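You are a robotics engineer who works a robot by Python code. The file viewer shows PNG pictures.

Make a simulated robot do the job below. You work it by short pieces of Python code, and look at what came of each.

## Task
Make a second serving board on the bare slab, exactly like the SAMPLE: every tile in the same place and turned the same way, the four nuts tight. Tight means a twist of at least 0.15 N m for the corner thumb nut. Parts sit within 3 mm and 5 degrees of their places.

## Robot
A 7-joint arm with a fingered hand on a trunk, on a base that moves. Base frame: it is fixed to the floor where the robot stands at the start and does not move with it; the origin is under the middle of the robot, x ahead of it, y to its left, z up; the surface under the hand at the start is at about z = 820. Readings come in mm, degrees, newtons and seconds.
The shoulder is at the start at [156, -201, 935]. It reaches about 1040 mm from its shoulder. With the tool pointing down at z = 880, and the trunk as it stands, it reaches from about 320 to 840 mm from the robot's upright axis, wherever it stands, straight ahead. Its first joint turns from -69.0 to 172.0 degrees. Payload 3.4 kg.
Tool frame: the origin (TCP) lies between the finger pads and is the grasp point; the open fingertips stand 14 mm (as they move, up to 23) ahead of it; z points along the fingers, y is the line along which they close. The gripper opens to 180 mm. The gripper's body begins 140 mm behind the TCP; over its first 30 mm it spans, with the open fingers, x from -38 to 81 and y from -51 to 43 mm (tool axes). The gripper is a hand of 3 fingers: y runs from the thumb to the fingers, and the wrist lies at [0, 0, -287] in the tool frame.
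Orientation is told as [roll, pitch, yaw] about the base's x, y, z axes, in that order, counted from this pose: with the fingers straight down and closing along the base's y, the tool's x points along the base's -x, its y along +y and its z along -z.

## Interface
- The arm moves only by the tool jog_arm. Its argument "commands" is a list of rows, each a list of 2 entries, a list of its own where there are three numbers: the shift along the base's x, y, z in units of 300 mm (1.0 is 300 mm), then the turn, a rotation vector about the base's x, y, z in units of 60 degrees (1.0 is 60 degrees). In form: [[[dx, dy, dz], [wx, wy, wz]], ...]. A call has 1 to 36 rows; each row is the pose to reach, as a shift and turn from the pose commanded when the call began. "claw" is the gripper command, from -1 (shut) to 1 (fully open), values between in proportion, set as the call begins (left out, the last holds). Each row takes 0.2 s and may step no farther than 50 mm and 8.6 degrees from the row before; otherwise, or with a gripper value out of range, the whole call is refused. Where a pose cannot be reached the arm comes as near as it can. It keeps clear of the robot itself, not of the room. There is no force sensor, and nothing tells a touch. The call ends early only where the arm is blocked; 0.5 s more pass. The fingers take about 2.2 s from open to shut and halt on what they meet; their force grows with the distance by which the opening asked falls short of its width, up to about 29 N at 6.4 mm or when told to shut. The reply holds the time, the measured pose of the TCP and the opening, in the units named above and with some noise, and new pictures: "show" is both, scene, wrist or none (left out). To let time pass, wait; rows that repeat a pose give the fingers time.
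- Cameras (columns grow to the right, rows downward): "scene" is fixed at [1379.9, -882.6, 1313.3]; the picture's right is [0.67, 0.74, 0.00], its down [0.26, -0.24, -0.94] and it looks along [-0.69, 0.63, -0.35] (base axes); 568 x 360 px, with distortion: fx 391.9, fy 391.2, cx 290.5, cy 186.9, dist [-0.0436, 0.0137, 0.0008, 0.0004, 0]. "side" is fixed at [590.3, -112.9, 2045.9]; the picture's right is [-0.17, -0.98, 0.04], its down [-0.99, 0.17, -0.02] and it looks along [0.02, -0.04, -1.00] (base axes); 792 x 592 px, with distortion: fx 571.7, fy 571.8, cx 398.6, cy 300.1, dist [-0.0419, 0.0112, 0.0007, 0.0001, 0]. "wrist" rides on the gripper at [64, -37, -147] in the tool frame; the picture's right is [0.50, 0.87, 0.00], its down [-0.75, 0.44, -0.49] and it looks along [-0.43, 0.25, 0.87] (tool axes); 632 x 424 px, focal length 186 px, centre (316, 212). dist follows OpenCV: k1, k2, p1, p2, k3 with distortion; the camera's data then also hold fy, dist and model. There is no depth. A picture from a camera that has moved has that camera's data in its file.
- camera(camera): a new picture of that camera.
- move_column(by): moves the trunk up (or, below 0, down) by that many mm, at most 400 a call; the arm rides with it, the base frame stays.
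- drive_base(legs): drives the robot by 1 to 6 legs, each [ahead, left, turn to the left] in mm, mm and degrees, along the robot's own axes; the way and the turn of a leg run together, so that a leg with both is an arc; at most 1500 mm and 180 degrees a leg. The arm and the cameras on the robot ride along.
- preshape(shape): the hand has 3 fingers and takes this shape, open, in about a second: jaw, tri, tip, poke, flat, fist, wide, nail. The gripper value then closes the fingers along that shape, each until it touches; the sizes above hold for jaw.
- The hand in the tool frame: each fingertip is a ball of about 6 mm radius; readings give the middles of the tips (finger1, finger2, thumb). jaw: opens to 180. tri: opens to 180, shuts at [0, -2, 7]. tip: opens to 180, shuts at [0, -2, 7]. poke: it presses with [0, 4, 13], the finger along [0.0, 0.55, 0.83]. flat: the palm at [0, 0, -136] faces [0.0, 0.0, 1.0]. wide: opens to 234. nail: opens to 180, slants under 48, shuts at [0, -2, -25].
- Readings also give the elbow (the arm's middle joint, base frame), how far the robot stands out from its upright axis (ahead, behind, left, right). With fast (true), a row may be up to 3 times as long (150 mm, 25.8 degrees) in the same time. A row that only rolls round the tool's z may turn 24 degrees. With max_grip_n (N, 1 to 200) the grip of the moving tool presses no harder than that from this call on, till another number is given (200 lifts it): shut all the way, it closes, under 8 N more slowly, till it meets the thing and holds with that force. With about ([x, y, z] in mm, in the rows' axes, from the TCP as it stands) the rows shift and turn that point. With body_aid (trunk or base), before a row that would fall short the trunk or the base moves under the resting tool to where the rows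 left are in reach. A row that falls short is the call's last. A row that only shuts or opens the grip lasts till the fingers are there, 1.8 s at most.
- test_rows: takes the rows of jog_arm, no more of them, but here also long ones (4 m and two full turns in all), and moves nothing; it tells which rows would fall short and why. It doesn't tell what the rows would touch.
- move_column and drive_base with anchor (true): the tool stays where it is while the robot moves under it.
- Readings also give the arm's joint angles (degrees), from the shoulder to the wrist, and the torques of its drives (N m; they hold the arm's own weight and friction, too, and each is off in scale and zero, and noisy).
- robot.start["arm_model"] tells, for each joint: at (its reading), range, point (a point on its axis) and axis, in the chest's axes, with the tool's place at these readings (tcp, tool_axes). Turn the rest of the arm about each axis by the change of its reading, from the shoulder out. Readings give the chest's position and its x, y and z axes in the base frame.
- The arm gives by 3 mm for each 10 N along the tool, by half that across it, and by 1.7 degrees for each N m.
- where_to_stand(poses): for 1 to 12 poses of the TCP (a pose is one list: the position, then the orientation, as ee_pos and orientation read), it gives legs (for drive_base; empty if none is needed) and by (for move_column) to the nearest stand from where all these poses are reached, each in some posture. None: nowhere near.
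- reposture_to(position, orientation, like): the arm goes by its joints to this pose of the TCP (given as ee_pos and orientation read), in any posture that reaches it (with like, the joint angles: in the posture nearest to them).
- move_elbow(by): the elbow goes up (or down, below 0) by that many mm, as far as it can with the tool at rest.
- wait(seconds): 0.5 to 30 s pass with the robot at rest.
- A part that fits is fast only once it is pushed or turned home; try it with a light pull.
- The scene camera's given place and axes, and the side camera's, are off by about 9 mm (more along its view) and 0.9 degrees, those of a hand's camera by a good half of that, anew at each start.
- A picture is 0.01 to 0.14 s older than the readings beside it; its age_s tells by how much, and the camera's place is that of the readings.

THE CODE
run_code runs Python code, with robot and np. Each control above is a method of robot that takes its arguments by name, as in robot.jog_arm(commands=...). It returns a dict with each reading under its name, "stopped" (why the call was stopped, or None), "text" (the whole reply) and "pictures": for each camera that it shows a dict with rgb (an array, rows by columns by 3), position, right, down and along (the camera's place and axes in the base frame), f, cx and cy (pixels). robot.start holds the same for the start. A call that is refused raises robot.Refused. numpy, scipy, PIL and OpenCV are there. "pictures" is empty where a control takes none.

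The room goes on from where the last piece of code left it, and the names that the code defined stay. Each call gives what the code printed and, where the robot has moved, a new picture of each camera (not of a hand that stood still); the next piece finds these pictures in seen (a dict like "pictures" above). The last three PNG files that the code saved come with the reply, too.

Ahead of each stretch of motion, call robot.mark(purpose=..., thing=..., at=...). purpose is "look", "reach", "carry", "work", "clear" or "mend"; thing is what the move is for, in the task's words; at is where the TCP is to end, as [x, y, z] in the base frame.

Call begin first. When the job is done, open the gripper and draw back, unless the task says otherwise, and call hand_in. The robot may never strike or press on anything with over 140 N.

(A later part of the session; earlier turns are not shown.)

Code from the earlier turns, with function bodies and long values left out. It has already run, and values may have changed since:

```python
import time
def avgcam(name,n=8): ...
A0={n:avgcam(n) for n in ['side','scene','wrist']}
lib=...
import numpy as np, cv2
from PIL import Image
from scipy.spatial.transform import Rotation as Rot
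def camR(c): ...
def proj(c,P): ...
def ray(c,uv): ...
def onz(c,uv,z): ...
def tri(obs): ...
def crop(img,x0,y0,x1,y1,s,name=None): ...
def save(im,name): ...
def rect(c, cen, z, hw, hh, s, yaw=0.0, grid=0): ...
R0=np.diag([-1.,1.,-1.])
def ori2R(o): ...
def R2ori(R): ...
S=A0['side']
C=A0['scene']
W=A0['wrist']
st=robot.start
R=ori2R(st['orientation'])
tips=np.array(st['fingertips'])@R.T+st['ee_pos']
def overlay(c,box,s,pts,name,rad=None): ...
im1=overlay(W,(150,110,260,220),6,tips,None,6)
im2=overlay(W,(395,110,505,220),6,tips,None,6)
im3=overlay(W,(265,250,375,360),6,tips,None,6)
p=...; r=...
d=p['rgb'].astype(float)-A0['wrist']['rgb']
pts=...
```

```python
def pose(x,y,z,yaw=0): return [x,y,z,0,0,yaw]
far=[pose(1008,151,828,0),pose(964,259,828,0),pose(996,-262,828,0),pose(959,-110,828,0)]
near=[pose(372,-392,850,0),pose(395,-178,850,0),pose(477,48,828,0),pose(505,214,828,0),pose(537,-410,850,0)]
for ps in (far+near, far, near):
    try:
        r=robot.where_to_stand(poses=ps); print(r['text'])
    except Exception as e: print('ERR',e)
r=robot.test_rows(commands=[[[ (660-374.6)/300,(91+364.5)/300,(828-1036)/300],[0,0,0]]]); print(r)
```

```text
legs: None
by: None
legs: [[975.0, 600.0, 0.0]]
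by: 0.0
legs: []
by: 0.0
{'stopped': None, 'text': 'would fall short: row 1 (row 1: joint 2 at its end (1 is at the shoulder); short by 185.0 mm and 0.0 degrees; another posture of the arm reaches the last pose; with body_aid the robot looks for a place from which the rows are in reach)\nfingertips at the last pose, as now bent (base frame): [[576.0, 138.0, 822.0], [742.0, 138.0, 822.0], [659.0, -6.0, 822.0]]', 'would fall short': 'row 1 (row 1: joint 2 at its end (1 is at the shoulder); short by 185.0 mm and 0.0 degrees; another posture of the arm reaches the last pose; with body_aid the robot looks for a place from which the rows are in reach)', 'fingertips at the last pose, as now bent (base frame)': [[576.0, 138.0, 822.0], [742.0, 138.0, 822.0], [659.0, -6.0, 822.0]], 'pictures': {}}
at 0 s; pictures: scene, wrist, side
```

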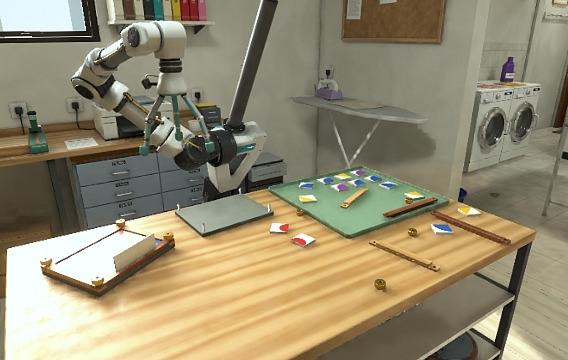

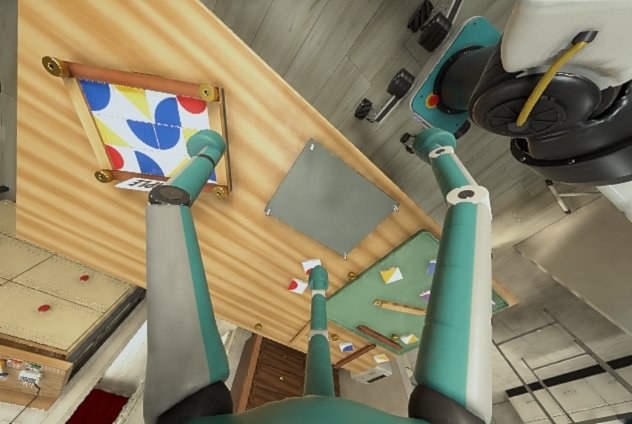

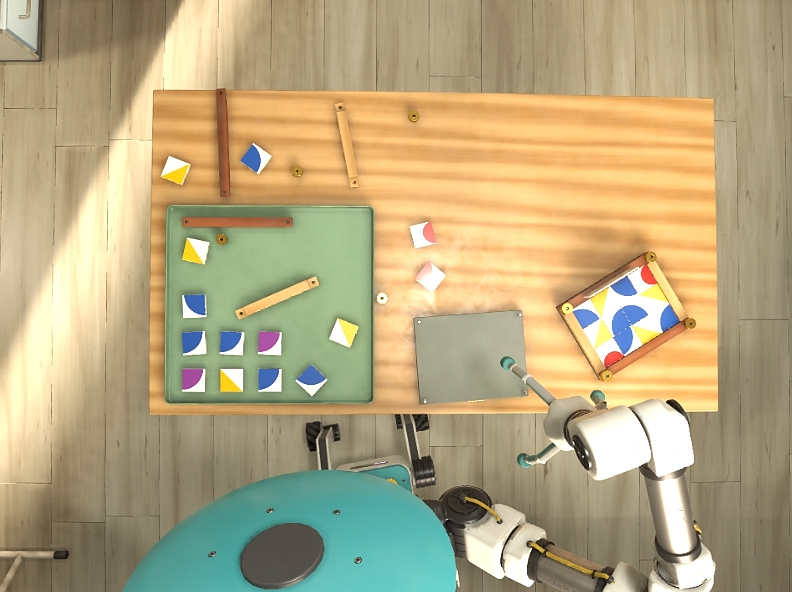

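```python
lib2=r'''
AM=robot.start['arm_model']
Q0=np.array(AM['at']); QR=np.array(AM['range']); AP=np.array(AM['point']); AX=np.array(AM['axis']); AX=AX/np.linalg.norm(AX,axis=1)[:,None]
def orth(M):
    u,s,vt=np.linalg.svd(np.array(M,float)); return u@vt
TA=orth(np.array(AM['tool_axes']).T); TC=np.array(AM['tcp'])
def rv2R(v):
    return cv2.Rodrigues(np.asarray(v,float).reshape(3,1))[0]
def R2rv(R): return Rot.from_matrix(R).as_rotvec()
def Rz(a):
    a=np.radians(a); return np.array([[np.cos(a),-np.sin(a),0],[np.sin(a),np.cos(a),0],[0,0,1]])
def fk(q,chest):
    cp,cR=chest
    R=cR.copy(); t=np.array(cp,float); pts=[];axs=[]
    for i in range(7):
        pts.append(R@AP[i]+t); axs.append(R@AX[i])
        Ri=rv2R(AX[i]*np.radians(q[i]-Q0[i]))
        t=t+R@(AP[i]-Ri@AP[i]); R=R@Ri
    return R@TC+t,R@TA,np.array(pts),np.array(axs)
def chest_of(r): return np.array(r['chest position']),orth(np.array(r['chest axes']).T)
def ik(p,R,q,chest,it=60,ns=0.0):
    q=np.array(q,float)
    for k in range(it):
        tp,tR,pts,axs=fk(q,chest)
        e=np.r_[p-tp,300*R2rv(R@tR.T)]
        if np.linalg.norm(e)<.05 and (ns==0 or k>10): break
        J=np.vstack([np.cross(axs,tp-pts).T,300*axs.T])
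        n=np.linalg.norm(e)
        if n>60: e=e*60/n
        free=np.ones(7)
        for rep in range(3):
            Jf=J*free
            dq=Jf.T@np.linalg.solve(Jf@Jf.T+25*np.eye(6),e)
            if ns:
                mid=QR.mean(1); half=(QR[:,1]-QR[:,0])/2; u=(q-mid)/half
                g=-ns*u**5*free
                dq=dq+g-Jf.T@np.linalg.solve(Jf@Jf.T+25*np.eye(6),Jf@g)
            qn=q+np.degrees(dq); bad=((qn<QR[:,0])|(qn>QR[:,1]))&(free>0)
            if not bad.any(): break
            free[bad]=0
        q=np.clip(qn,QR[:,0],QR[:,1])
    tp,tR,pts,axs=fk(q,chest)
    return q,np.linalg.norm(np.r_[p-tp,300*R2rv(R@tR.T)]),pts
def margin(q): return np.minimum(q-QR[:,0],QR[:,1]-q)
def RY(yaw): return Rz(yaw)@R0
'''
open('lib2.py','w').write(lib2); exec(lib2)
ch0=chest_of(robot.start)
tp,tR,pts,axs=fk(Q0,ch0); print(tp,R2ori(tR)); print(pts.round(0)); print(axs.round(2))
def chest_at(x,y,h):
    return Rz(h)@(ch0[0]-[1.3,-.3,0])+[x,y,0],Rz(h+.1)@ch0[1]
rng=np.random.default_rng(0)
def sols(p,R,chest,n=30):
    out=[]
    for i in range(n):
        q,e,pts=ik(np.array(p,float),R,rng.uniform(QR[:,0],QR[:,1]),chest,80,0.1)
        if e<1: out.append((q,pts))
    return out
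for p in [(470,-290,840),(660,91,828)]:
    print(p)
    for q,pts in sols(p,RY(0),ch0,20): print(q.round(0),'elbow',pts[3].round(0),margin(q)[:6].min().round(0))
```

```text
[ 370.93439495 -361.69593935 1039.30600167] [-0.23529539 -0.13716223  0.00629257]
[[ 156. -126.  934.]
 [ 156. -201.  934.]
 [ 115. -279. 1009.]
 [  50. -461. 1199.]
 [ 153. -464. 1256.]
 [ 370. -361. 1327.]
 [ 370. -361. 1271.]]
[[-0.   -1.   -0.  ]
 [-0.88 -0.   -0.47]
 [-0.35 -0.67  0.65]
 [-0.31  0.74  0.6 ]
 [ 0.94  0.16  0.29]
 [-0.16  0.99 -0.  ]
 [ 0.   -0.   -1.  ]]
(470, -290, 840)
[143.  74. -88. 119. -70. 110. 139.] elbow [ 279. -562.  995.] 5.0
[ -3. 108.  54. 119. -65. 100. 134.] elbow [ 246. -558. 1050.] 15.0
[ -7. 108.  58. 119. -66. 102. 135.] elbow [ 250. -559. 1043.] 13.0
[-37. 106.  93. 119. -70. 110. 139.] elbow [ 280. -562.  995.] 5.0
[ 31. 129.  22. 137. 134. -77. -41.] elbow [ 170. -494. 1186.] 7.0
[ 31. 137.   1. 121. -46.  72. 113.] elbow [ 169. -463. 1218.] 10.0
[ 12. 113.  34. 119. -62.  94. 130.] elbow [ 225. -548. 1090.] 21.0
[ 31. 136.   2. 121. -47.  73. 114.] elbow [ 171. -469. 1212.] 11.0
[ 158.   74. -104.  119.  -68.  106.  137.] elbow [ 265. -562. 1018.] 9.0
(660, 91, 828)
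[129.   9. -80.  69. -83. 105. 152.] elbow [ 532. -227. 1017.] 10.0
[129.   9. -80.  69. -83. 105. 152.] elbow [ 532. -227. 1017.] 10.0
at 0 s; pictures: none, as the robot has not moved
```

```python
crop(C['rgb'],150,70,310,230,7,'a.png')
crop(W['rgb'],340,0,632,220,4,'b.png')
crop(S['rgb'],280,390,560,592,4,'c.png')
for uv in [(320,423),(412,416),(425,470),(340,466),(405,462)]: print(uv,onz(S,uv,60).round(0),onz(S,uv,250).round(0))
for uv in [(530,243),(510,297),(513,303),(494,380)]: print(uv,onz(C,uv,820).round(0))
```

```text
(320, 423) [252. 146.  60.] [285. 122. 250.]
(412, 416) [ 220. -171.   60.] [ 256. -165.  250.]
(425, 470) [  28. -183.   60.] [  82. -177.  250.]
(340, 466) [ 94. 104.  60.] [141.  83. 250.]
(405, 462) [  68. -120.   60.] [ 118. -119.  250.]
(530, 243) [1144.  178.  820.]
(510, 297) [1195. -103.  820.]
(513, 303) [1207. -119.  820.]
(494, 380) [1259. -343.  820.]
at 0 s; pictures: a.png, b.png, c.png
```

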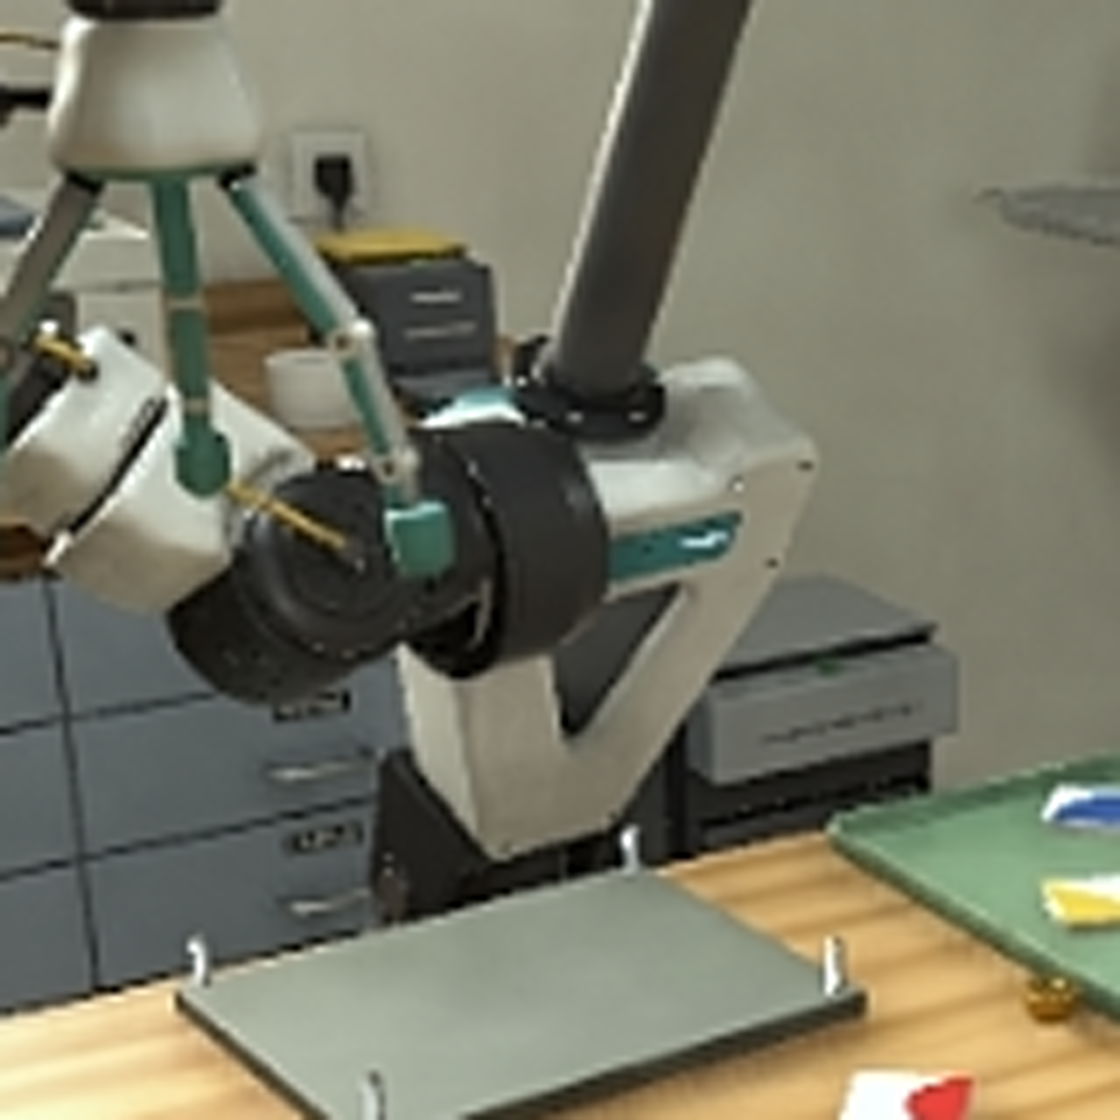

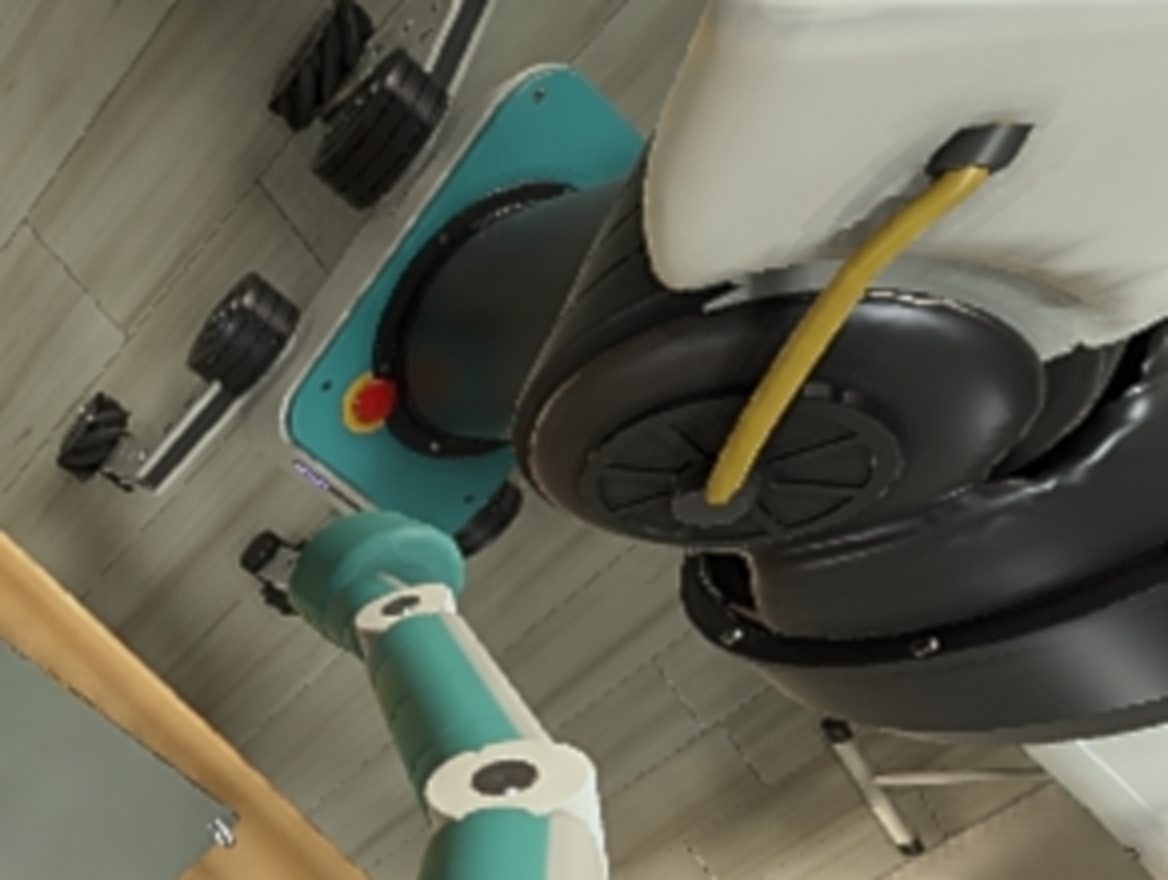

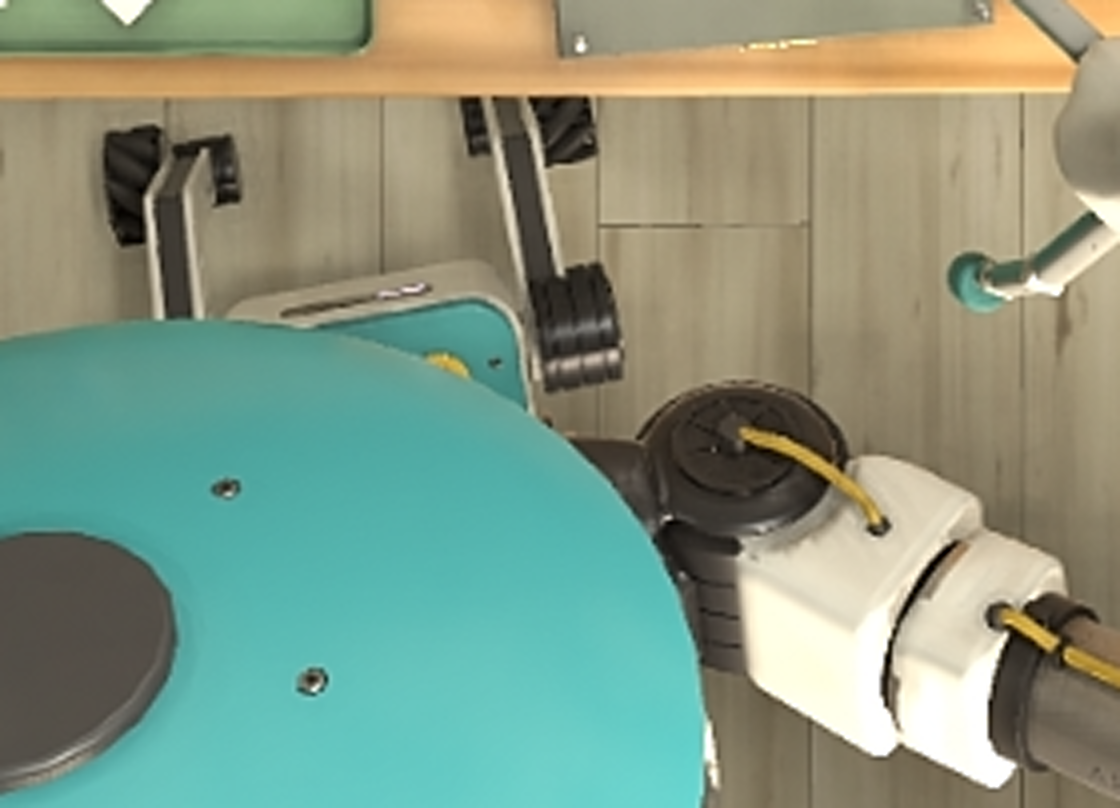

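```python
sn=np.array([onz(S,pts_,852) for pts_ in [(567,308),(651,256.5),(690.5,323.5),(607,375.5)]])
cen=sn.mean(0); d=(sn[0]-sn[1]+sn[3]-sn[2]); yaw=np.degrees(np.arctan2(d[1],d[0]))-90
print(cen,yaw,[np.linalg.norm(sn[i]-sn[(i+1)%4]) for i in range(4)])
save(rect(S,cen,836,135,115,4.5,yaw,24),'a.png')
sw=np.array([onz(W,pts_,852) for pts_ in [(218.5,192.5),(100.3,176.5),(50.5,65.5),(206,91.7)]])
cenw=sw.mean(0); d=(sw[0]-sw[1]+sw[3]-sw[2]); yaww=np.degrees(np.arctan2(d[1],d[0]))-90
print(cenw,yaww,[np.linalg.norm(sw[i]-sw[(i+1)%4]) for i in range(4)])
save(rect(W,cenw,836,135,115,4.5,yaww,24),'b.png')
```

```text
[ 494.76586141 -640.99376664  852.        ] 21.055955354534007 [np.float64(215.43436519645104), np.float64(167.59802085323324), np.float64(215.42914423537295), np.float64(167.06088532355642)]
[ 491.5266476  -625.84370017  852.        ] 21.39708575223905 [np.float64(212.15282570174404), np.float64(164.3173760335298), np.float64(213.10485994930553), np.float64(165.41756938480657)]
at 0 s; pictures: a.png, b.png
```

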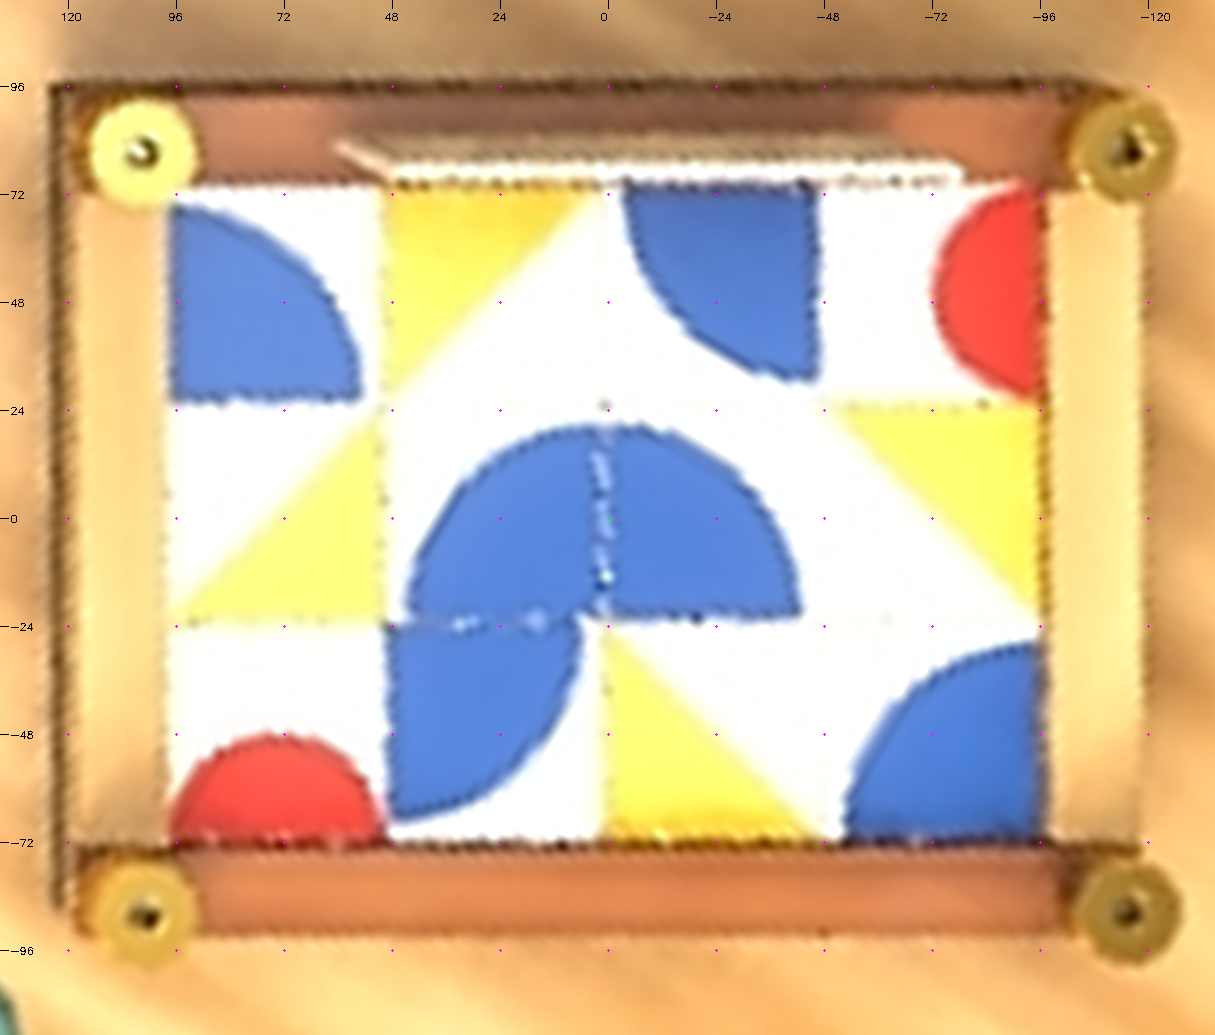

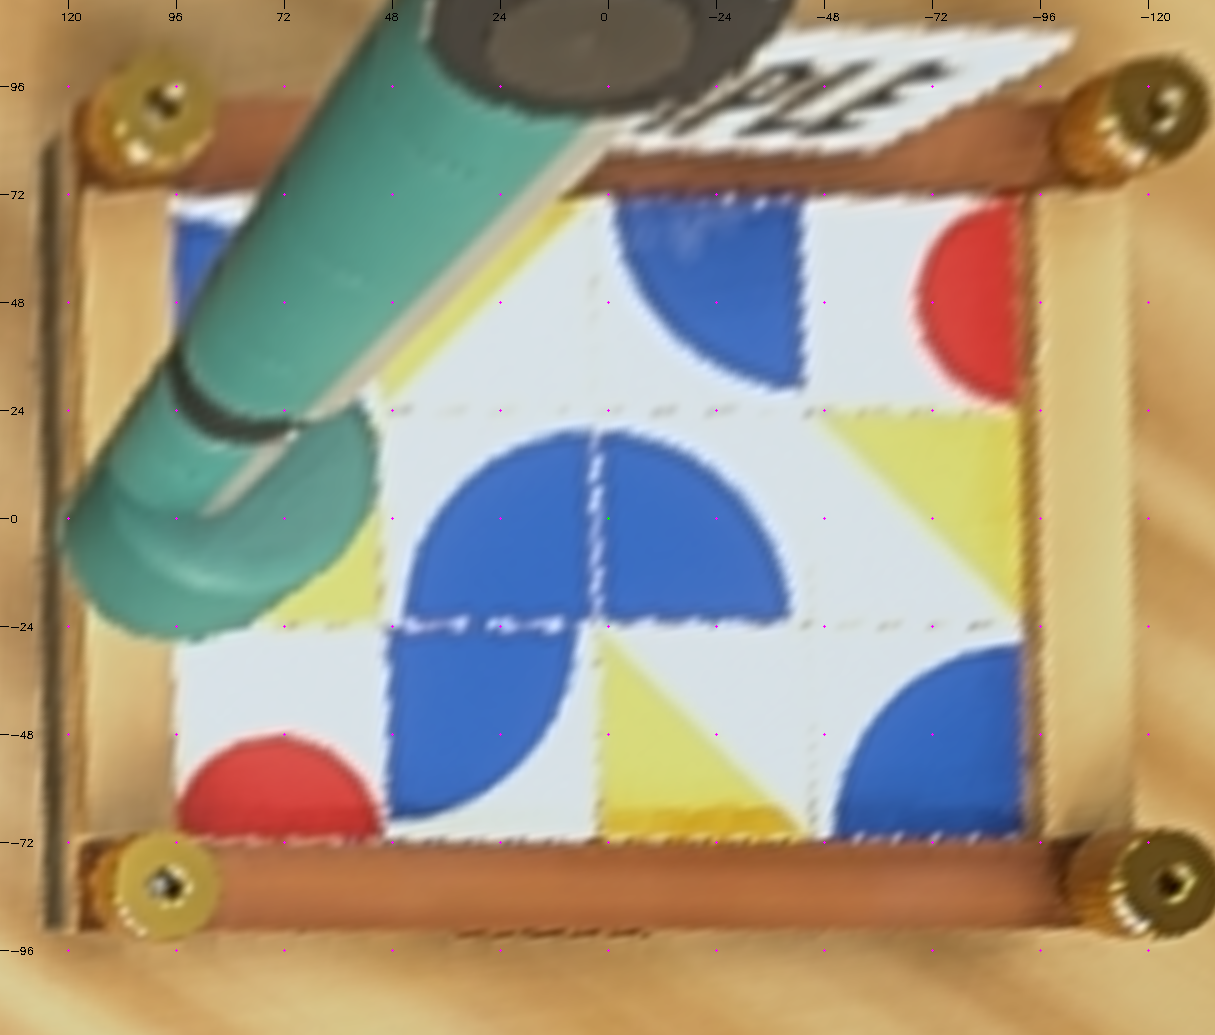

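```python
T={'L2':(660,91),'B2':(672,266),'B3':(595,279),'B4':(581,200),'Y4':(505,214),'B5':(491,135),'B6':(477,48),'Y3':(563,-35),'R1':(741,-237),'R2':(649,-238),'Y2':(787,244),
'nut4':(621,-128),'nut3':(802,186),'D2':(833,149),'nut2':(919,5),'B1':(960,87),'Y1':(964,259),'L1':(959,-110),'D1':(1008,151),'nut1':(996,-262),
'sFL':(395,-178),'sFR':(372,-392),'sRR':(537,-410),'sRL':(558,-198)}
def best(p,chest):
    bst=None
    for q0 in ([130,20,-80,70,-80,100,0],[140,60,-90,120,-70,100,0],[160,40,-120,100,-50,80,0],[110,0,-60,50,-90,100,0]):
        q0=np.array(q0,float)
        for yaw in (100,):
            q,e,pts=ik(np.array(p,float),RY(yaw),q0,chest,60,0.15)
            if e<1.5:
                m=margin(q)[:6].min()
                if bst is None or m>bst[0]: bst=(m,q,pts[3])
    return bst
n_=np.array([.985,-.171]); l_=np.array([.171,.985])
def stand(a,b,h):
    sh=n_*(388+a)+l_*b; o=sh-(Rz(h)@np.array([155,-201,0]))[:2]; return o[0],o[1],h
for abh in [(-200,-171,0),(-200,0,0),(-200,50,0),(-170,60,-10),(-90,170,-10),(-90,170,10),(-70,120,10)]:
    s=stand(*abh); chh=chest_at(*s); out=[]
    for k,p in T.items():
        b=best((*p,830),chh); b2=best((*p,890),chh)
        out.append('%s:%s'%(k,'--' if b is None or b2 is None else '%d'%min(b[0],b2[0])))
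    print(abh,np.round(s),' '.join(out))
```

```text
(-200, -171, 0) [1. 0. 0.] L2:20 B2:-- B3:4 B4:18 Y4:18 B5:20 B6:19 Y3:18 R1:13 R2:11 Y2:-- nut4:15 nut3:-- D2:-- nut2:-- B1:-- Y1:-- L1:-- D1:-- nut1:-- sFL:10 sFR:15 sRR:0 sRL:11
(-200, 0, 0) [ 30. 169.   0.] L2:17 B2:20 B3:18 B4:18 Y4:19 B5:17 B6:14 Y3:10 R1:8 R2:3 Y2:15 nut4:7 nut3:15 D2:13 nut2:-- B1:-- Y1:-- L1:-- D1:-- nut1:-- sFL:13 sFR:13 sRR:-- sRL:0
(-200, 50, 0) [ 39. 218.   0.] L2:15 B2:19 B3:18 B4:18 Y4:18 B5:17 B6:11 Y3:7 R1:7 R2:1 Y2:17 nut4:3 nut3:16 D2:14 nut2:-- B1:-- Y1:-- L1:-- D1:-- nut1:-- sFL:14 sFR:13 sRR:-- sRL:--
(-170, 60, -10) [107. 247. -10.] L2:17 B2:18 B3:20 B4:18 Y4:19 B5:17 B6:12 Y3:10 R1:9 R2:4 Y2:20 nut4:6 nut3:19 D2:18 nut2:7 B1:-- Y1:-- L1:-- D1:-- nut1:-- sFL:14 sFR:15 sRR:-- sRL:0
(-90, 170, -10) [205. 341. -10.] L2:11 B2:18 B3:19 B4:15 Y4:6 B5:1 B6:1 Y3:0 R1:2 R2:-- Y2:19 nut4:-- nut3:18 D2:17 nut2:14 B1:14 Y1:15 L1:10 D1:11 nut1:-- sFL:9 sFR:13 sRR:1 sRL:16
(-90, 170, 10) [135. 288.  10.] L2:3 B2:15 B3:16 B4:11 Y4:6 B5:1 B6:-- Y3:14 R1:-- R2:15 Y2:14 nut4:15 nut3:12 D2:11 nut2:9 B1:11 Y1:13 L1:7 D1:10 nut1:-- sFL:0 sFR:3 sRR:13 sRL:13
(-70, 120, 10) [146. 235.  10.] L2:7 B2:17 B3:17 B4:15 Y4:9 B5:1 B6:-- Y3:-- R1:-- R2:15 Y2:16 nut4:16 nut3:14 D2:13 nut2:10 B1:12 Y1:14 L1:8 D1:11 nut1:-- sFL:0 sFR:0 sRR:13 sRL:12
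at 0 s; pictures: none, as the robot has not moved
```

```python
from scipy.optimize import least_squares, minimize
def best_post(p,R,chest,seeds,elz=900):
    bst=None
    for q0 in seeds:
        def con(x):
            tp,tR,pts,_=fk(x[:7],chest); return np.r_[(p-tp)/10,30*R2rv(R@tR.T)[:2]]
        def ine(x):
            tp,tR,pts,_=fk(x[:7],chest)
            return np.r_[x[:6]-QR[:6,0]-x[7],QR[:6,1]-x[:6]-x[7],(pts[3][2]-elz)/10]
        q,e,_=ik(np.array(p,float),R,q0,chest,30)
        r=minimize(lambda x:-x[7],np.r_[q,0],constraints=[{'type':'eq','fun':con},{'type':'ineq','fun':ine}],method='SLSQP',options={'maxiter':40,'ftol':1e-2})
        if np.abs(con(r.x)).max()<.1 and (bst is None or r.x[7]>bst[0]): bst=(r.x[7],r.x[:7],fk(r.x[:7],chest)[2][3])
    return bst
seeds=[np.array(s,float) for s in ([140,30,-90,80,-70,100,100],[155,65,-100,120,-70,100,100])]
t0=time.time()
def chest_up(x,y,h,dz):
    return np.array([x,y,976+dz]),Rz(h)
def report(chh,keys):
    out=[]
    for k in keys:
        b=best_post(np.array([*T[k],845.]),RY(0),chh,seeds,950)
        out.append('%s:%s'%(k,'--' if b is None else '%d'%b[0]))
    return ' '.join(out)
keys=['sFL','sFR','sRR','sRL','L2','B2','Y4','B6','Y3','R1','R2','Y2','D2','nut2','B1','Y1','L1','D1','nut1']
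for abh in [(-200,0,0),(-90,170,-10)]:
    s=stand(*abh); print('now',abh,report(chest_at(*s),keys),time.time()-t0)
def stand_up(a,b,h):
    sh=n_*(388+a)+l_*b; o=sh-(Rz(h)@np.array([16,-196,0]))[:2]; return o[0],o[1],h
for abh in [(-170,0,-10),(-90,170,15)]:
    s=stand_up(*abh); print('up',abh,np.round(s),report(chest_up(*s,200),keys),time.time()-t0)
```

```text
now (-200, 0, 0) sFL:14 sFR:18 sRR:26 sRL:7 L2:21 B2:24 Y4:23 B6:19 Y3:16 R1:16 R2:11 Y2:23 D2:22 nut2:-- B1:-- Y1:-- L1:-- D1:-- nut1:-- 7.9997313022613525
now (-90, 170, -10) sFL:13 sFR:18 sRR:25 sRL:25 L2:17 B2:23 Y4:7 B6:2 Y3:4 R1:10 R2:2 Y2:23 D2:22 nut2:21 B1:23 Y1:23 L1:19 D1:20 nut1:-- 11.81466031074524
up (-170, 0, -10) [233. 159. -10.] sFL:0 sFR:27 sRR:31 sRL:26 L2:39 B2:24 Y4:27 B6:8 Y3:20 R1:37 R2:36 Y2:20 D2:29 nut2:30 B1:-- Y1:-- L1:-60 D1:-- nut1:-- 17.822089672088623
up (-90, 170, 15) [256. 302.  15.] sFL:0 sFR:5 sRR:22 sRL:20 L2:19 B2:26 Y4:-2 B6:-8 Y3:9 R1:43 R2:33 Y2:37 D2:37 nut2:36 B1:36 Y1:36 L1:35 D1:35 nut1:-- 21.24658703804016
at 0 s; pictures: none, as the robot has not moved
```

```python
import os; print(os.cpu_count())
seeds=[np.array(s,float) for s in ([140,30,-90,80,-70,100,100],[155,65,-100,120,-70,100,100],[160,20,-140,100,-20,90,100])]
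def mapm(chest,sh):
    for dx in (700,600,500,400,300,200,100):
        row=[]
        for dy in (500,400,300,200,100,0,-100,-200,-300,-400,-500):
            if np.hypot(dx,dy)>745 or np.hypot(dx,dy)<150: row.append('   .'); continue
            b=best_post(np.array([sh[0]+dx,sh[1]+dy,845.]),RY(0),chest,seeds,950)
            row.append('  --' if b is None else '%4d'%b[0])
        print(dx,''.join(row))
t0=time.time()
mapm(ch0,(156,-201)); print(time.time()-t0)
crop(C['rgb'],380,225,568,360,6,'a.png');
```

```text
2
700    .   .   .-148  16  17  15-133   .   .   .
600    . -43  20  23  22  21  19  18  17 -68   .
500   -6  15  24  23  21  19  16  13  12  12  12
400    4  20  24  23  20  17  12   7   3   2   4
300    6  21  24  23  20  15   7  -1  25  25  25
200    4  18  25  18  10   6   1  18  19  20  22
100    1  13  23   8   .   .   .  10  10  12  15
20.25217843055725
at 0 s; pictures: a.png
```

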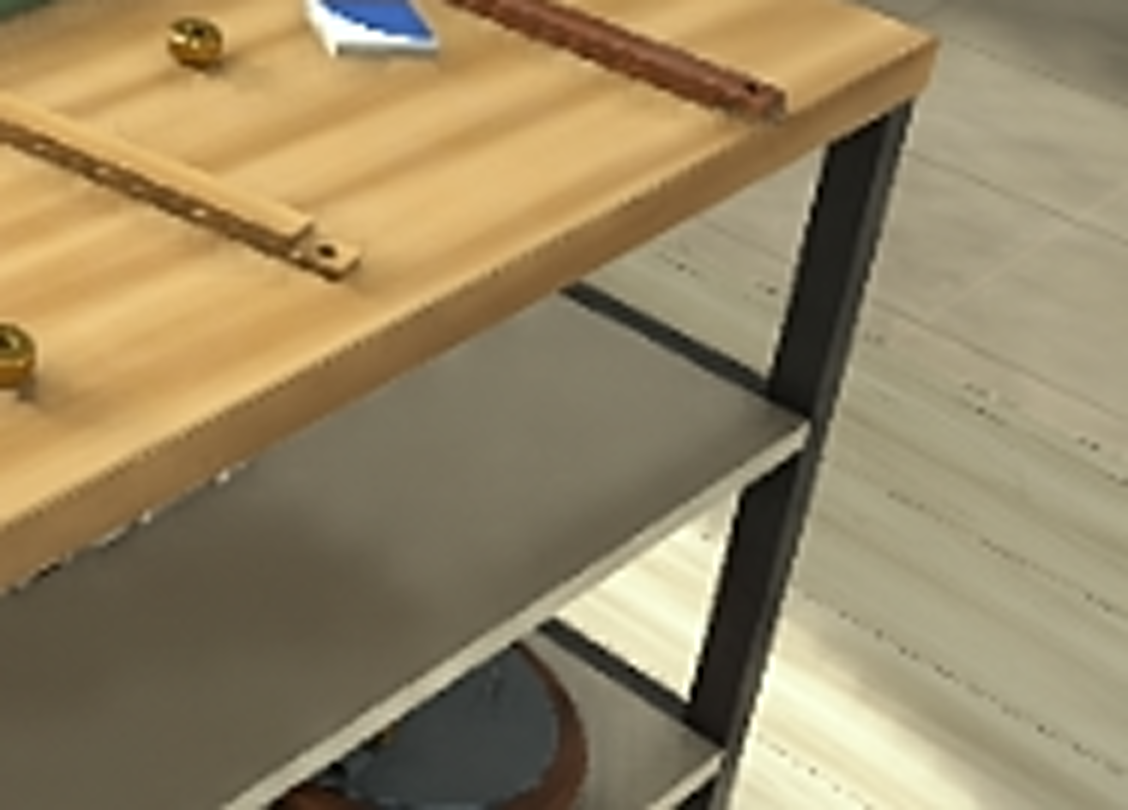

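```python
t0=time.time()
mapm(chest_up(0,0,0,100),(16,-196)); print(time.time()-t0)
for p in [(620,-330,840),(560,-201,830),(600,-201,830),(700,-300,830)]:
    r=robot.test_rows(commands=[[list((np.array(p)-robot.start['ee_pos'])/300),[0,0,0]]]); print(p,r['text'])
```

```text
700    .   .   .  20  29  29  28  20   .   .   .
600    .   6  25  33  33  32  31  29  28  24   .
500    0  17  32  36  34  32  30  28  26  25  25
400    5  21  35  38  32  30  28  23  20  19  21
300    5  19  34  23  15  12  15  23  34  35  36
200    1  14  23  10   0  -3   0  10  23  27  30
100   -5   6  15   0   .   .   .   0  12  14  19
15.124437093734741
(620, -330, 840) every row is in reach
fingertips at the last pose, as now bent (base frame): [[536.0, -283.0, 834.0], [702.0, -283.0, 834.0], [619.0, -427.0, 834.0]]
(560, -201, 830) every row is in reach
fingertips at the last pose, as now bent (base frame): [[476.0, -154.0, 824.0], [642.0, -154.0, 824.0], [559.0, -298.0, 824.0]]
(600, -201, 830) every row is in reach
fingertips at the last pose, as now bent (base frame): [[516.0, -154.0, 824.0], [682.0, -154.0, 824.0], [599.0, -298.0, 824.0]]
(700, -300, 830) every row is in reach
fingertips at the last pose, as now bent (base frame): [[616.0, -253.0, 824.0], [782.0, -253.0, 824.0], [699.0, -397.0, 824.0]]
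at 0 s; pictures: scene, wrist, side
```

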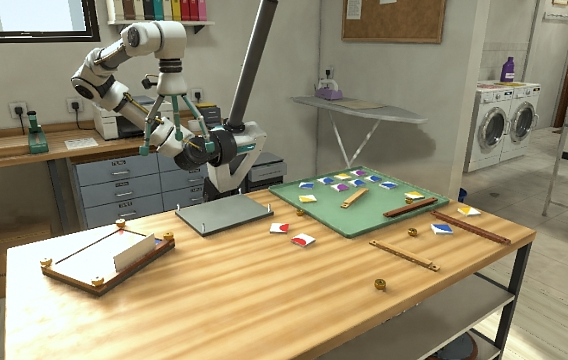

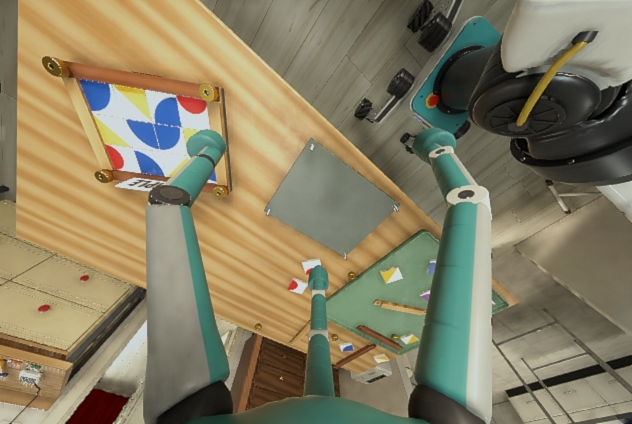

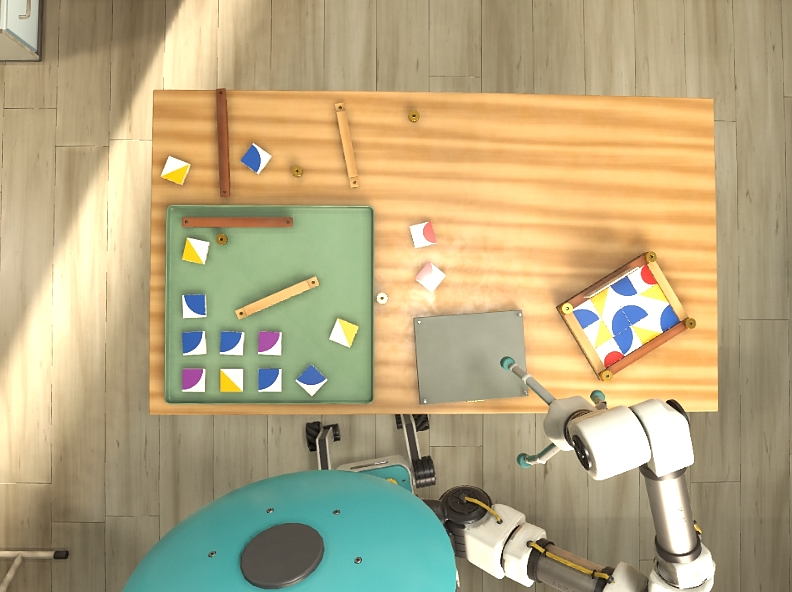

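```python
LOG=[]   # every reading
VIEWS=[] # wrist views with readings
def rd(r): return {k:v for k,v in r.items() if k not in('pictures','text')}
def brief(r):
    print('t',r['t'],'pos',r['ee_pos'],'ori',r['orientation'],'w',r['width'],'stop',r['stopped'],'q',r['joint angles'])
def snap(r,name,n=4):
    v=avgcam('wrist',n); v['r']=rd(r); v['name']=name; VIEWS.append(v); return v
W['r']=rd(robot.start); W['name']='start'; VIEWS.append(W)
robot.mark(purpose='reach',thing='light strip',at=[660,91,900])
r=robot.move_column(by=220); LOG.append(rd(r)); print(r['text'])
v=snap(r,'up')
R=ori2R(r['orientation']); print(R.T@(v['position']-r['ee_pos']), R.T@v['right'],R.T@v['down'],R.T@v['along'])
```

```text
t: 3.4
ee_pos: [375.7, -366.9, 1255.6]
orientation: [0.1, 0.2, 0.0]
width: 180.0
shape: jaw
fingertips: [[83.4, 47.9, 6.1], [-83.2, 46.7, 7.4], [-0.5, -96.2, 6.8]]
joint angles: [16.3, 146.0, -1.3, 94.2, -34.0, 96.2, 91.2]
joint torques: [9.09, 11.67, 4.74, -6.13, 0.85, 0.06, -0.16]
elbow: [24.8, -416.7, 1480.7]
trunk travel left (down, up): [-270.0, 272.0]
robot x, y, heading: [1.2, -0.3, -0.1]
stands out: [468.0, 256.0, 239.0, 504.0]
chest position: [32.6, -5.4, 1161.9]
chest axes: [[0.9946, 0.0006, -0.1034], [-0.0001, 1.0, 0.0049], [0.1034, -0.0049, 0.9946]]
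[  64.21099235  -37.24464192 -146.34198   ] [ 5.00909864e-01  8.65502088e-01 -4.40925491e-04] [-0.752678    0.43536263 -0.49387125] [-0.42733638  0.24768273  0.86954722]
at 3 s; pictures: scene, wrist, side
```

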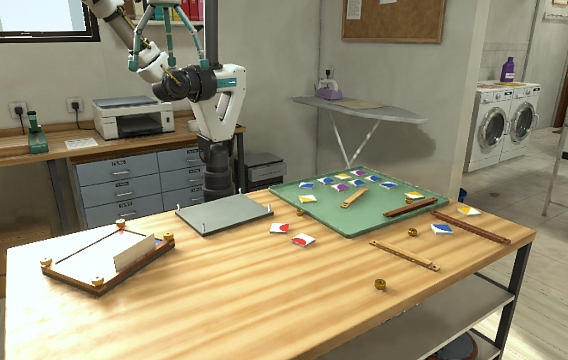

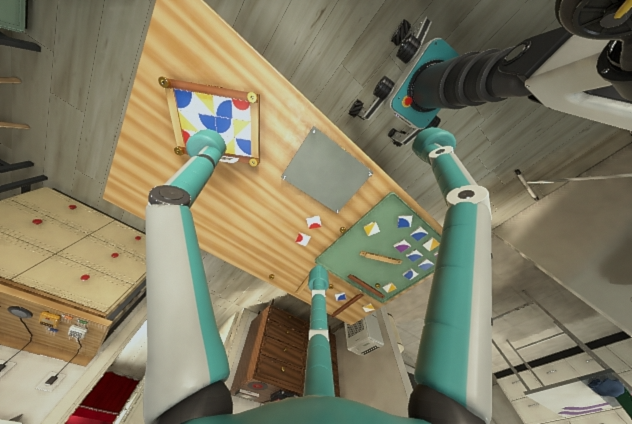

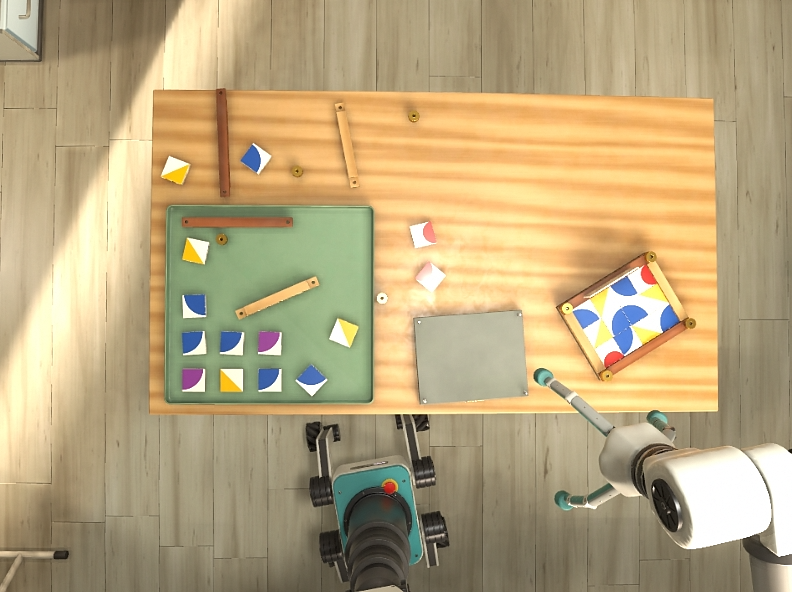

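```python
ch1=chest_of(r); tp,tR,pts,axs=fk(np.array(r['joint angles']),ch1); print(tp,pts[1])
sh1=pts[1].copy()
seeds=[np.array(s,float) for s in ([100,30,-80,80,-70,80,100],[130,55,-90,120,-70,90,100])]
t0=time.time()
for dx in (700,600,500,400,300,200,100,0,-100):
    row=[]
    for dy in (500,400,300,200,100,0,-100,-200,-300,-400,-500,-600):
        if np.hypot(dx,dy)>745 or np.hypot(dx,dy)<200: row.append('         .'); continue
        b=best_post(np.array([sh1[0]+dx,sh1[1]+dy,845.]),RY(0),ch1,seeds,1000)
        row.append('        --' if b is None else '%3d/%3d/%2d'%(b[0],b[1][0],b[1][1]))
    print('%4d'%dx,' '.join(row))
print(time.time()-t0)
```

```text
[ 371.08583719 -362.40913769 1257.1629625 ] [  48.50852089 -201.58958142 1159.58337321]
 700          .          .          .  20/ 96/ 0  33/100/12  34/100/22  33/100/28  20/ 96/31          .          .          .          .
 600          .   7/ 95/-15  25/ 97/ 2  37/103/14  37/104/27  36/104/37  36/104/46  35/104/52  34/103/54  25/ 97/51          .          .
 500   0/ 91/-23  17/ 98/-5  32/ 99/ 9  38/105/22  38/106/35  37/106/48  35/107/58  34/108/66  33/109/71  33/108/71  32/103/65          .
 400   4/ 99/-18  21/ 91/-1  35/101/12  38/105/26  32/ 99/43  29/ 97/58  32/105/70  32/114/80  30/111/86  29/111/87  30/110/84  25/102/73
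 300   4/ 98/-18  19/ 90/-3  33/100/10  22/ 99/27  15/108/44  12/111/63  15/111/82  22/ 93/95  34/ 70/102  41/ 49/105  42/ 37/104  29/ 89/92
 200   1/ 87/-21  14/ 87/-8  22/100/ 4   9/108/19   0/108/41  -4/123/66   0/ 79/96   9/ 92/111  22/ 91/117  29/ 88/117  32/ 86/114  39/ 61/107
 100  -6/ 79/-29  -6/158/-29  15/ 98/-7   0/116/ 2          .          .          .   0/ 71/132  11/ 81/135  13/ 81/133  19/ 81/127  28/ 82/118
   0 -19/175/-42 -11/176/-34  -5/175/-28  -4/131/-23          .          .          .  -7/-19/154  -4/-30/151   1/ 47/145   7/ 96/139  19/ 31/127
-100 -20/190/-43 -14/184/-37 -10/180/-33 -20/190/-26          .          .          .   0/-48/134  10/-55/136  13/-52/133   5/ 33/141   9/ 98/137
16.889907360076904
at 3 s; pictures: none, as the robot has not moved
```

```python
def chest_mv(ch,cur,new):
    dh=new[2]-cur[2]
    return Rz(dh)@(ch[0]-[cur[0],cur[1],0])+[new[0],new[1],0],Rz(dh)@ch[1]
chA=chest_mv(ch1,(1.2,-.3,-.1),(92,229,-10))
for fam,seeds in (('A',[np.array(s,float) for s in ([100,30,-80,80,-70,80,100],[110,70,-80,110,-70,80,100])]),('B',[np.array(s,float) for s in ([100,30,-80,80,110,-80,0],[110,70,-80,110,110,-80,0])])):
  for k in ['sFL','sFR','sRR','sRL','L2','B2','Y4','B6','Y3','R1','Y2']:
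    p=np.array([*T[k],830.]); b=best_post(p,RY(0),chA,seeds,1000)
    if b is None: print(k,None); continue
    tp,tR,pts,_=fk(b[1],chA); y=R2ori(tR)[2]
    print(fam,k,round(b[0]),b[1][:6].round(0),'yaw at q7=0: %.0f'%(((y+b[1][6])+180)%360-180),'elbow',b[2].round(0))
```

```text
A sFL 22 [ 96.  86. -97. 122. -94.  84.] yaw at q7=0: 116 elbow [  92. -363. 1155.]
A sFR 44 [ 28. 103. -42.  96. -80.  71.] yaw at q7=0: 77 elbow [  35. -351. 1228.]
A sRR 35 [ 106.   72. -112.   68.  -82.   80.] yaw at q7=0: 75 elbow [ 189. -354. 1175.]
A sRL 36 [ 106.   64. -111.   93.  -86.   79.] yaw at q7=0: 108 elbow [ 237. -339. 1185.]
A L2 39 [ 103.   25. -108.   81.  -81.   76.] yaw at q7=0: 134 elbow [ 434. -174. 1196.]
A B2 26 [ 97.   3. -99.  66. -85.  82.] yaw at q7=0: 143 elbow [ 486.  -35. 1163.]
A Y4 38 [ 103.   18. -104.  106.  -87.   77.] yaw at q7=0: 166 elbow [ 456. -130. 1198.]
A B6 25 [ 98.  46. -99. 119. -92.  83.] yaw at q7=0: 152 elbow [ 344. -280. 1165.]
A Y3 38 [ 105.   49. -109.  102.  -86.   77.] yaw at q7=0: 132 elbow [ 326. -291. 1194.]
A R1 35 [ 100.   37. -112.   44.  -74.   80.] yaw at q7=0: 84 elbow [ 388. -238. 1172.]
A Y2 14 [ 94.  -9. -99.  28. -83.  85.] yaw at q7=0: 118 elbow [ 489.   50. 1146.]
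B sFL 0 [ 89.  89. -92. 144.  83. -85.] yaw at q7=0: -44 elbow [  78. -363. 1153.]
B sFR 26 [ 94.  99. -95. 118.  87. -84.] yaw at q7=0: -81 elbow [   8. -351. 1158.]
B sRR 35 [ 108.   73. -112.   91.   93.  -80.] yaw at q7=0: -83 elbow [ 177. -356. 1178.]
B sRL 28 [ 92.  67. -92. 116.  86. -86.] yaw at q7=0: -51 elbow [ 221. -345. 1146.]
B L2 40 [ 105.   27. -107.  104.   95.  -75.] yaw at q7=0: -24 elbow [ 428. -182. 1205.]
B B2 28 [ 96.   5. -97.  90.  91. -83.] yaw at q7=0: -15 elbow [ 484.  -48. 1160.]
B Y4 16 [ 97.  21. -99. 128.  86. -83.] yaw at q7=0: 7 elbow [ 450. -148. 1164.]
B B6 4 [ 94.  49. -97. 140.  83. -85.] yaw at q7=0: -8 elbow [ 331. -289. 1149.]
B Y3 20 [ 94.  52. -95. 124.  85. -85.] yaw at q7=0: -28 elbow [ 312. -303. 1148.]
B R1 37 [ 103.   39. -110.   68.  101.  -78.] yaw at q7=0: -73 elbow [ 379. -247. 1187.]
B Y2 17 [ 94.  -6. -95.  56.  92. -85.] yaw at q7=0: -38 elbow [ 490.   28. 1147.]
at 3 s; pictures: none, as the robot has not moved
```

```python
r=robot.drive_base(legs=[[71,236,-10]]); LOG.append(rd(r)); print(r['text'])
v=snap(r,'drv')
R=ori2R(r['orientation']); print(R.T@(v['position']-r['ee_pos']), R.T@v['right'],R.T@v['down'],R.T@v['along'])
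chA=chest_of(r)
p=np.array([560,-130,960.])
q,e,pts=ik(p,RY(60),[95,55,-95,100,-85,90,50],chA,80,0.1); print(q.round(0),e,pts[3])
```

```text
t: 5.8
ee_pos: [395.8, -197.9, 1256.3]
orientation: [0.1, 0.1, -10.1]
width: 180.0
shape: jaw
fingertips: [[83.4, 47.9, 6.1], [-83.2, 46.7, 7.4], [-0.5, -96.2, 6.8]]
joint angles: [16.3, 146.1, -1.2, 94.3, -33.9, 96.2, 91.3]
joint torques: [7.83, 11.43, 4.57, -6.79, 0.77, 0.06, -0.23]
elbow: [40.6, -183.4, 1481.4]
trunk travel left (down, up): [-269.0, 273.0]
robot x, y, heading: [90.4, 229.8, -10.4]
stands out: [468.0, 266.0, 259.0, 503.0]
chest position: [121.4, 217.3, 1163.5]
chest axes: [[0.9791, -0.175, -0.1035], [0.1764, 0.9843, 0.0046], [0.101, -0.0228, 0.9946]]
[  64.28155464  -37.76079291 -146.8541598 ] [0.49974556 0.86618365 0.001284  ] [-0.75369146  0.43562011 -0.49215664] [-0.42686297  0.24509395  0.8704854 ]
[107.  59. -93.  97. -83.  96.  58.] 0.0037615621288248254 [ 264.85246464 -326.1421283  1204.46745443]
at 6 s; pictures: scene, wrist, side
```

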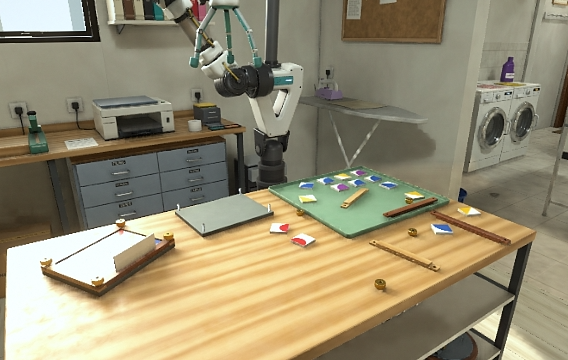

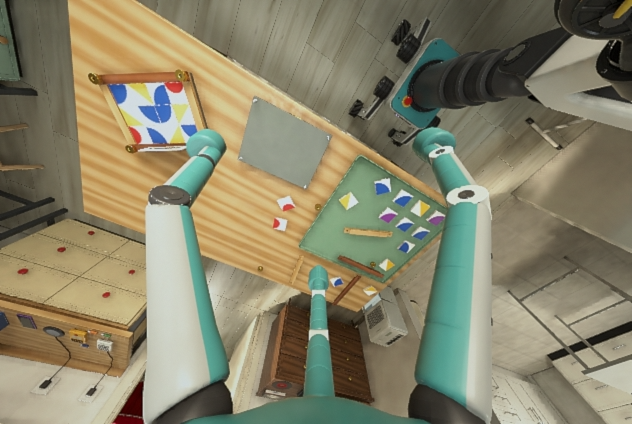

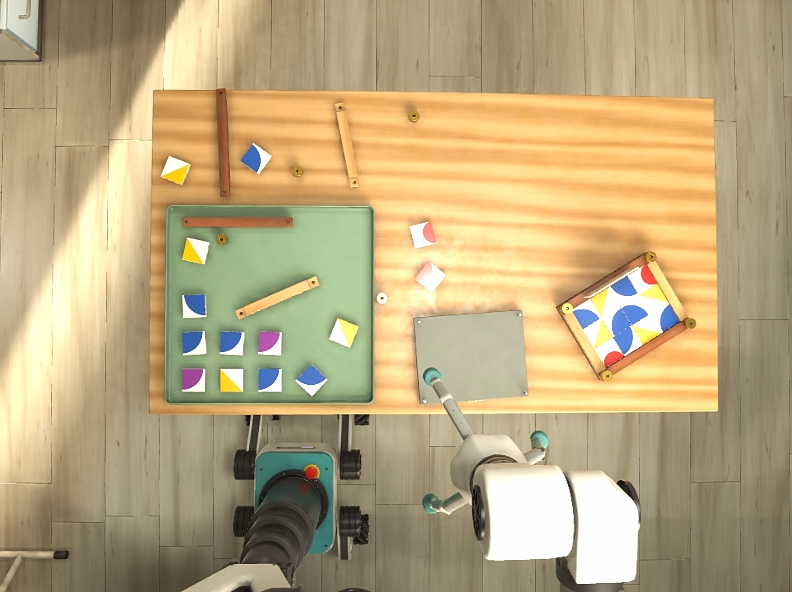

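```python
robot.mark(purpose='reach',thing='light strip',at=[660,91,835])
r=robot.reposture_to(position=[535,-150,950],orientation=[0,0,55],like=[105,58,-95,100,-84,93,62]); LOG.append(rd(r)); print(r['text'])
v=snap(r,'pass1')
def mount(v):
    r=v['r'];R=ori2R(r['orientation']); print((R.T@(v['position']-r['ee_pos'])).round(2), (R.T@v['right']).round(4),(R.T@v['down']).round(4),(R.T@v['along']).round(4))
mount(v)
```

```text
t: 10.5
ee_pos: [534.9, -149.2, 949.4]
orientation: [0.3, -0.3, 55.1]
width: 180.0
shape: jaw
fingertips: [[83.4, 47.9, 6.1], [-83.2, 46.7, 7.4], [-0.5, -96.2, 6.8]]
joint angles: [106.1, 64.2, -90.9, 101.9, -83.9, 97.1, 62.8]
joint torques: [24.45, -2.39, 8.49, 1.0, 0.86, 0.1, -0.18]
elbow: [238.3, -338.9, 1192.2]
trunk travel left (down, up): [-269.0, 273.0]
robot x, y, heading: [90.8, 223.5, -10.4]
stands out: [601.0, 265.0, 258.0, 612.0]
chest position: [124.2, 214.8, 1160.8]
chest axes: [[0.9787, -0.1749, -0.1074], [0.1764, 0.9843, 0.0052], [0.1048, -0.024, 0.9942]]
[  65.03  -38.79 -146.95] [0.4996 0.8663 0.0012] [-0.7536  0.4353 -0.4927] [-0.4274  0.2452  0.8701]
at 10 s; pictures: scene, wrist, side
```

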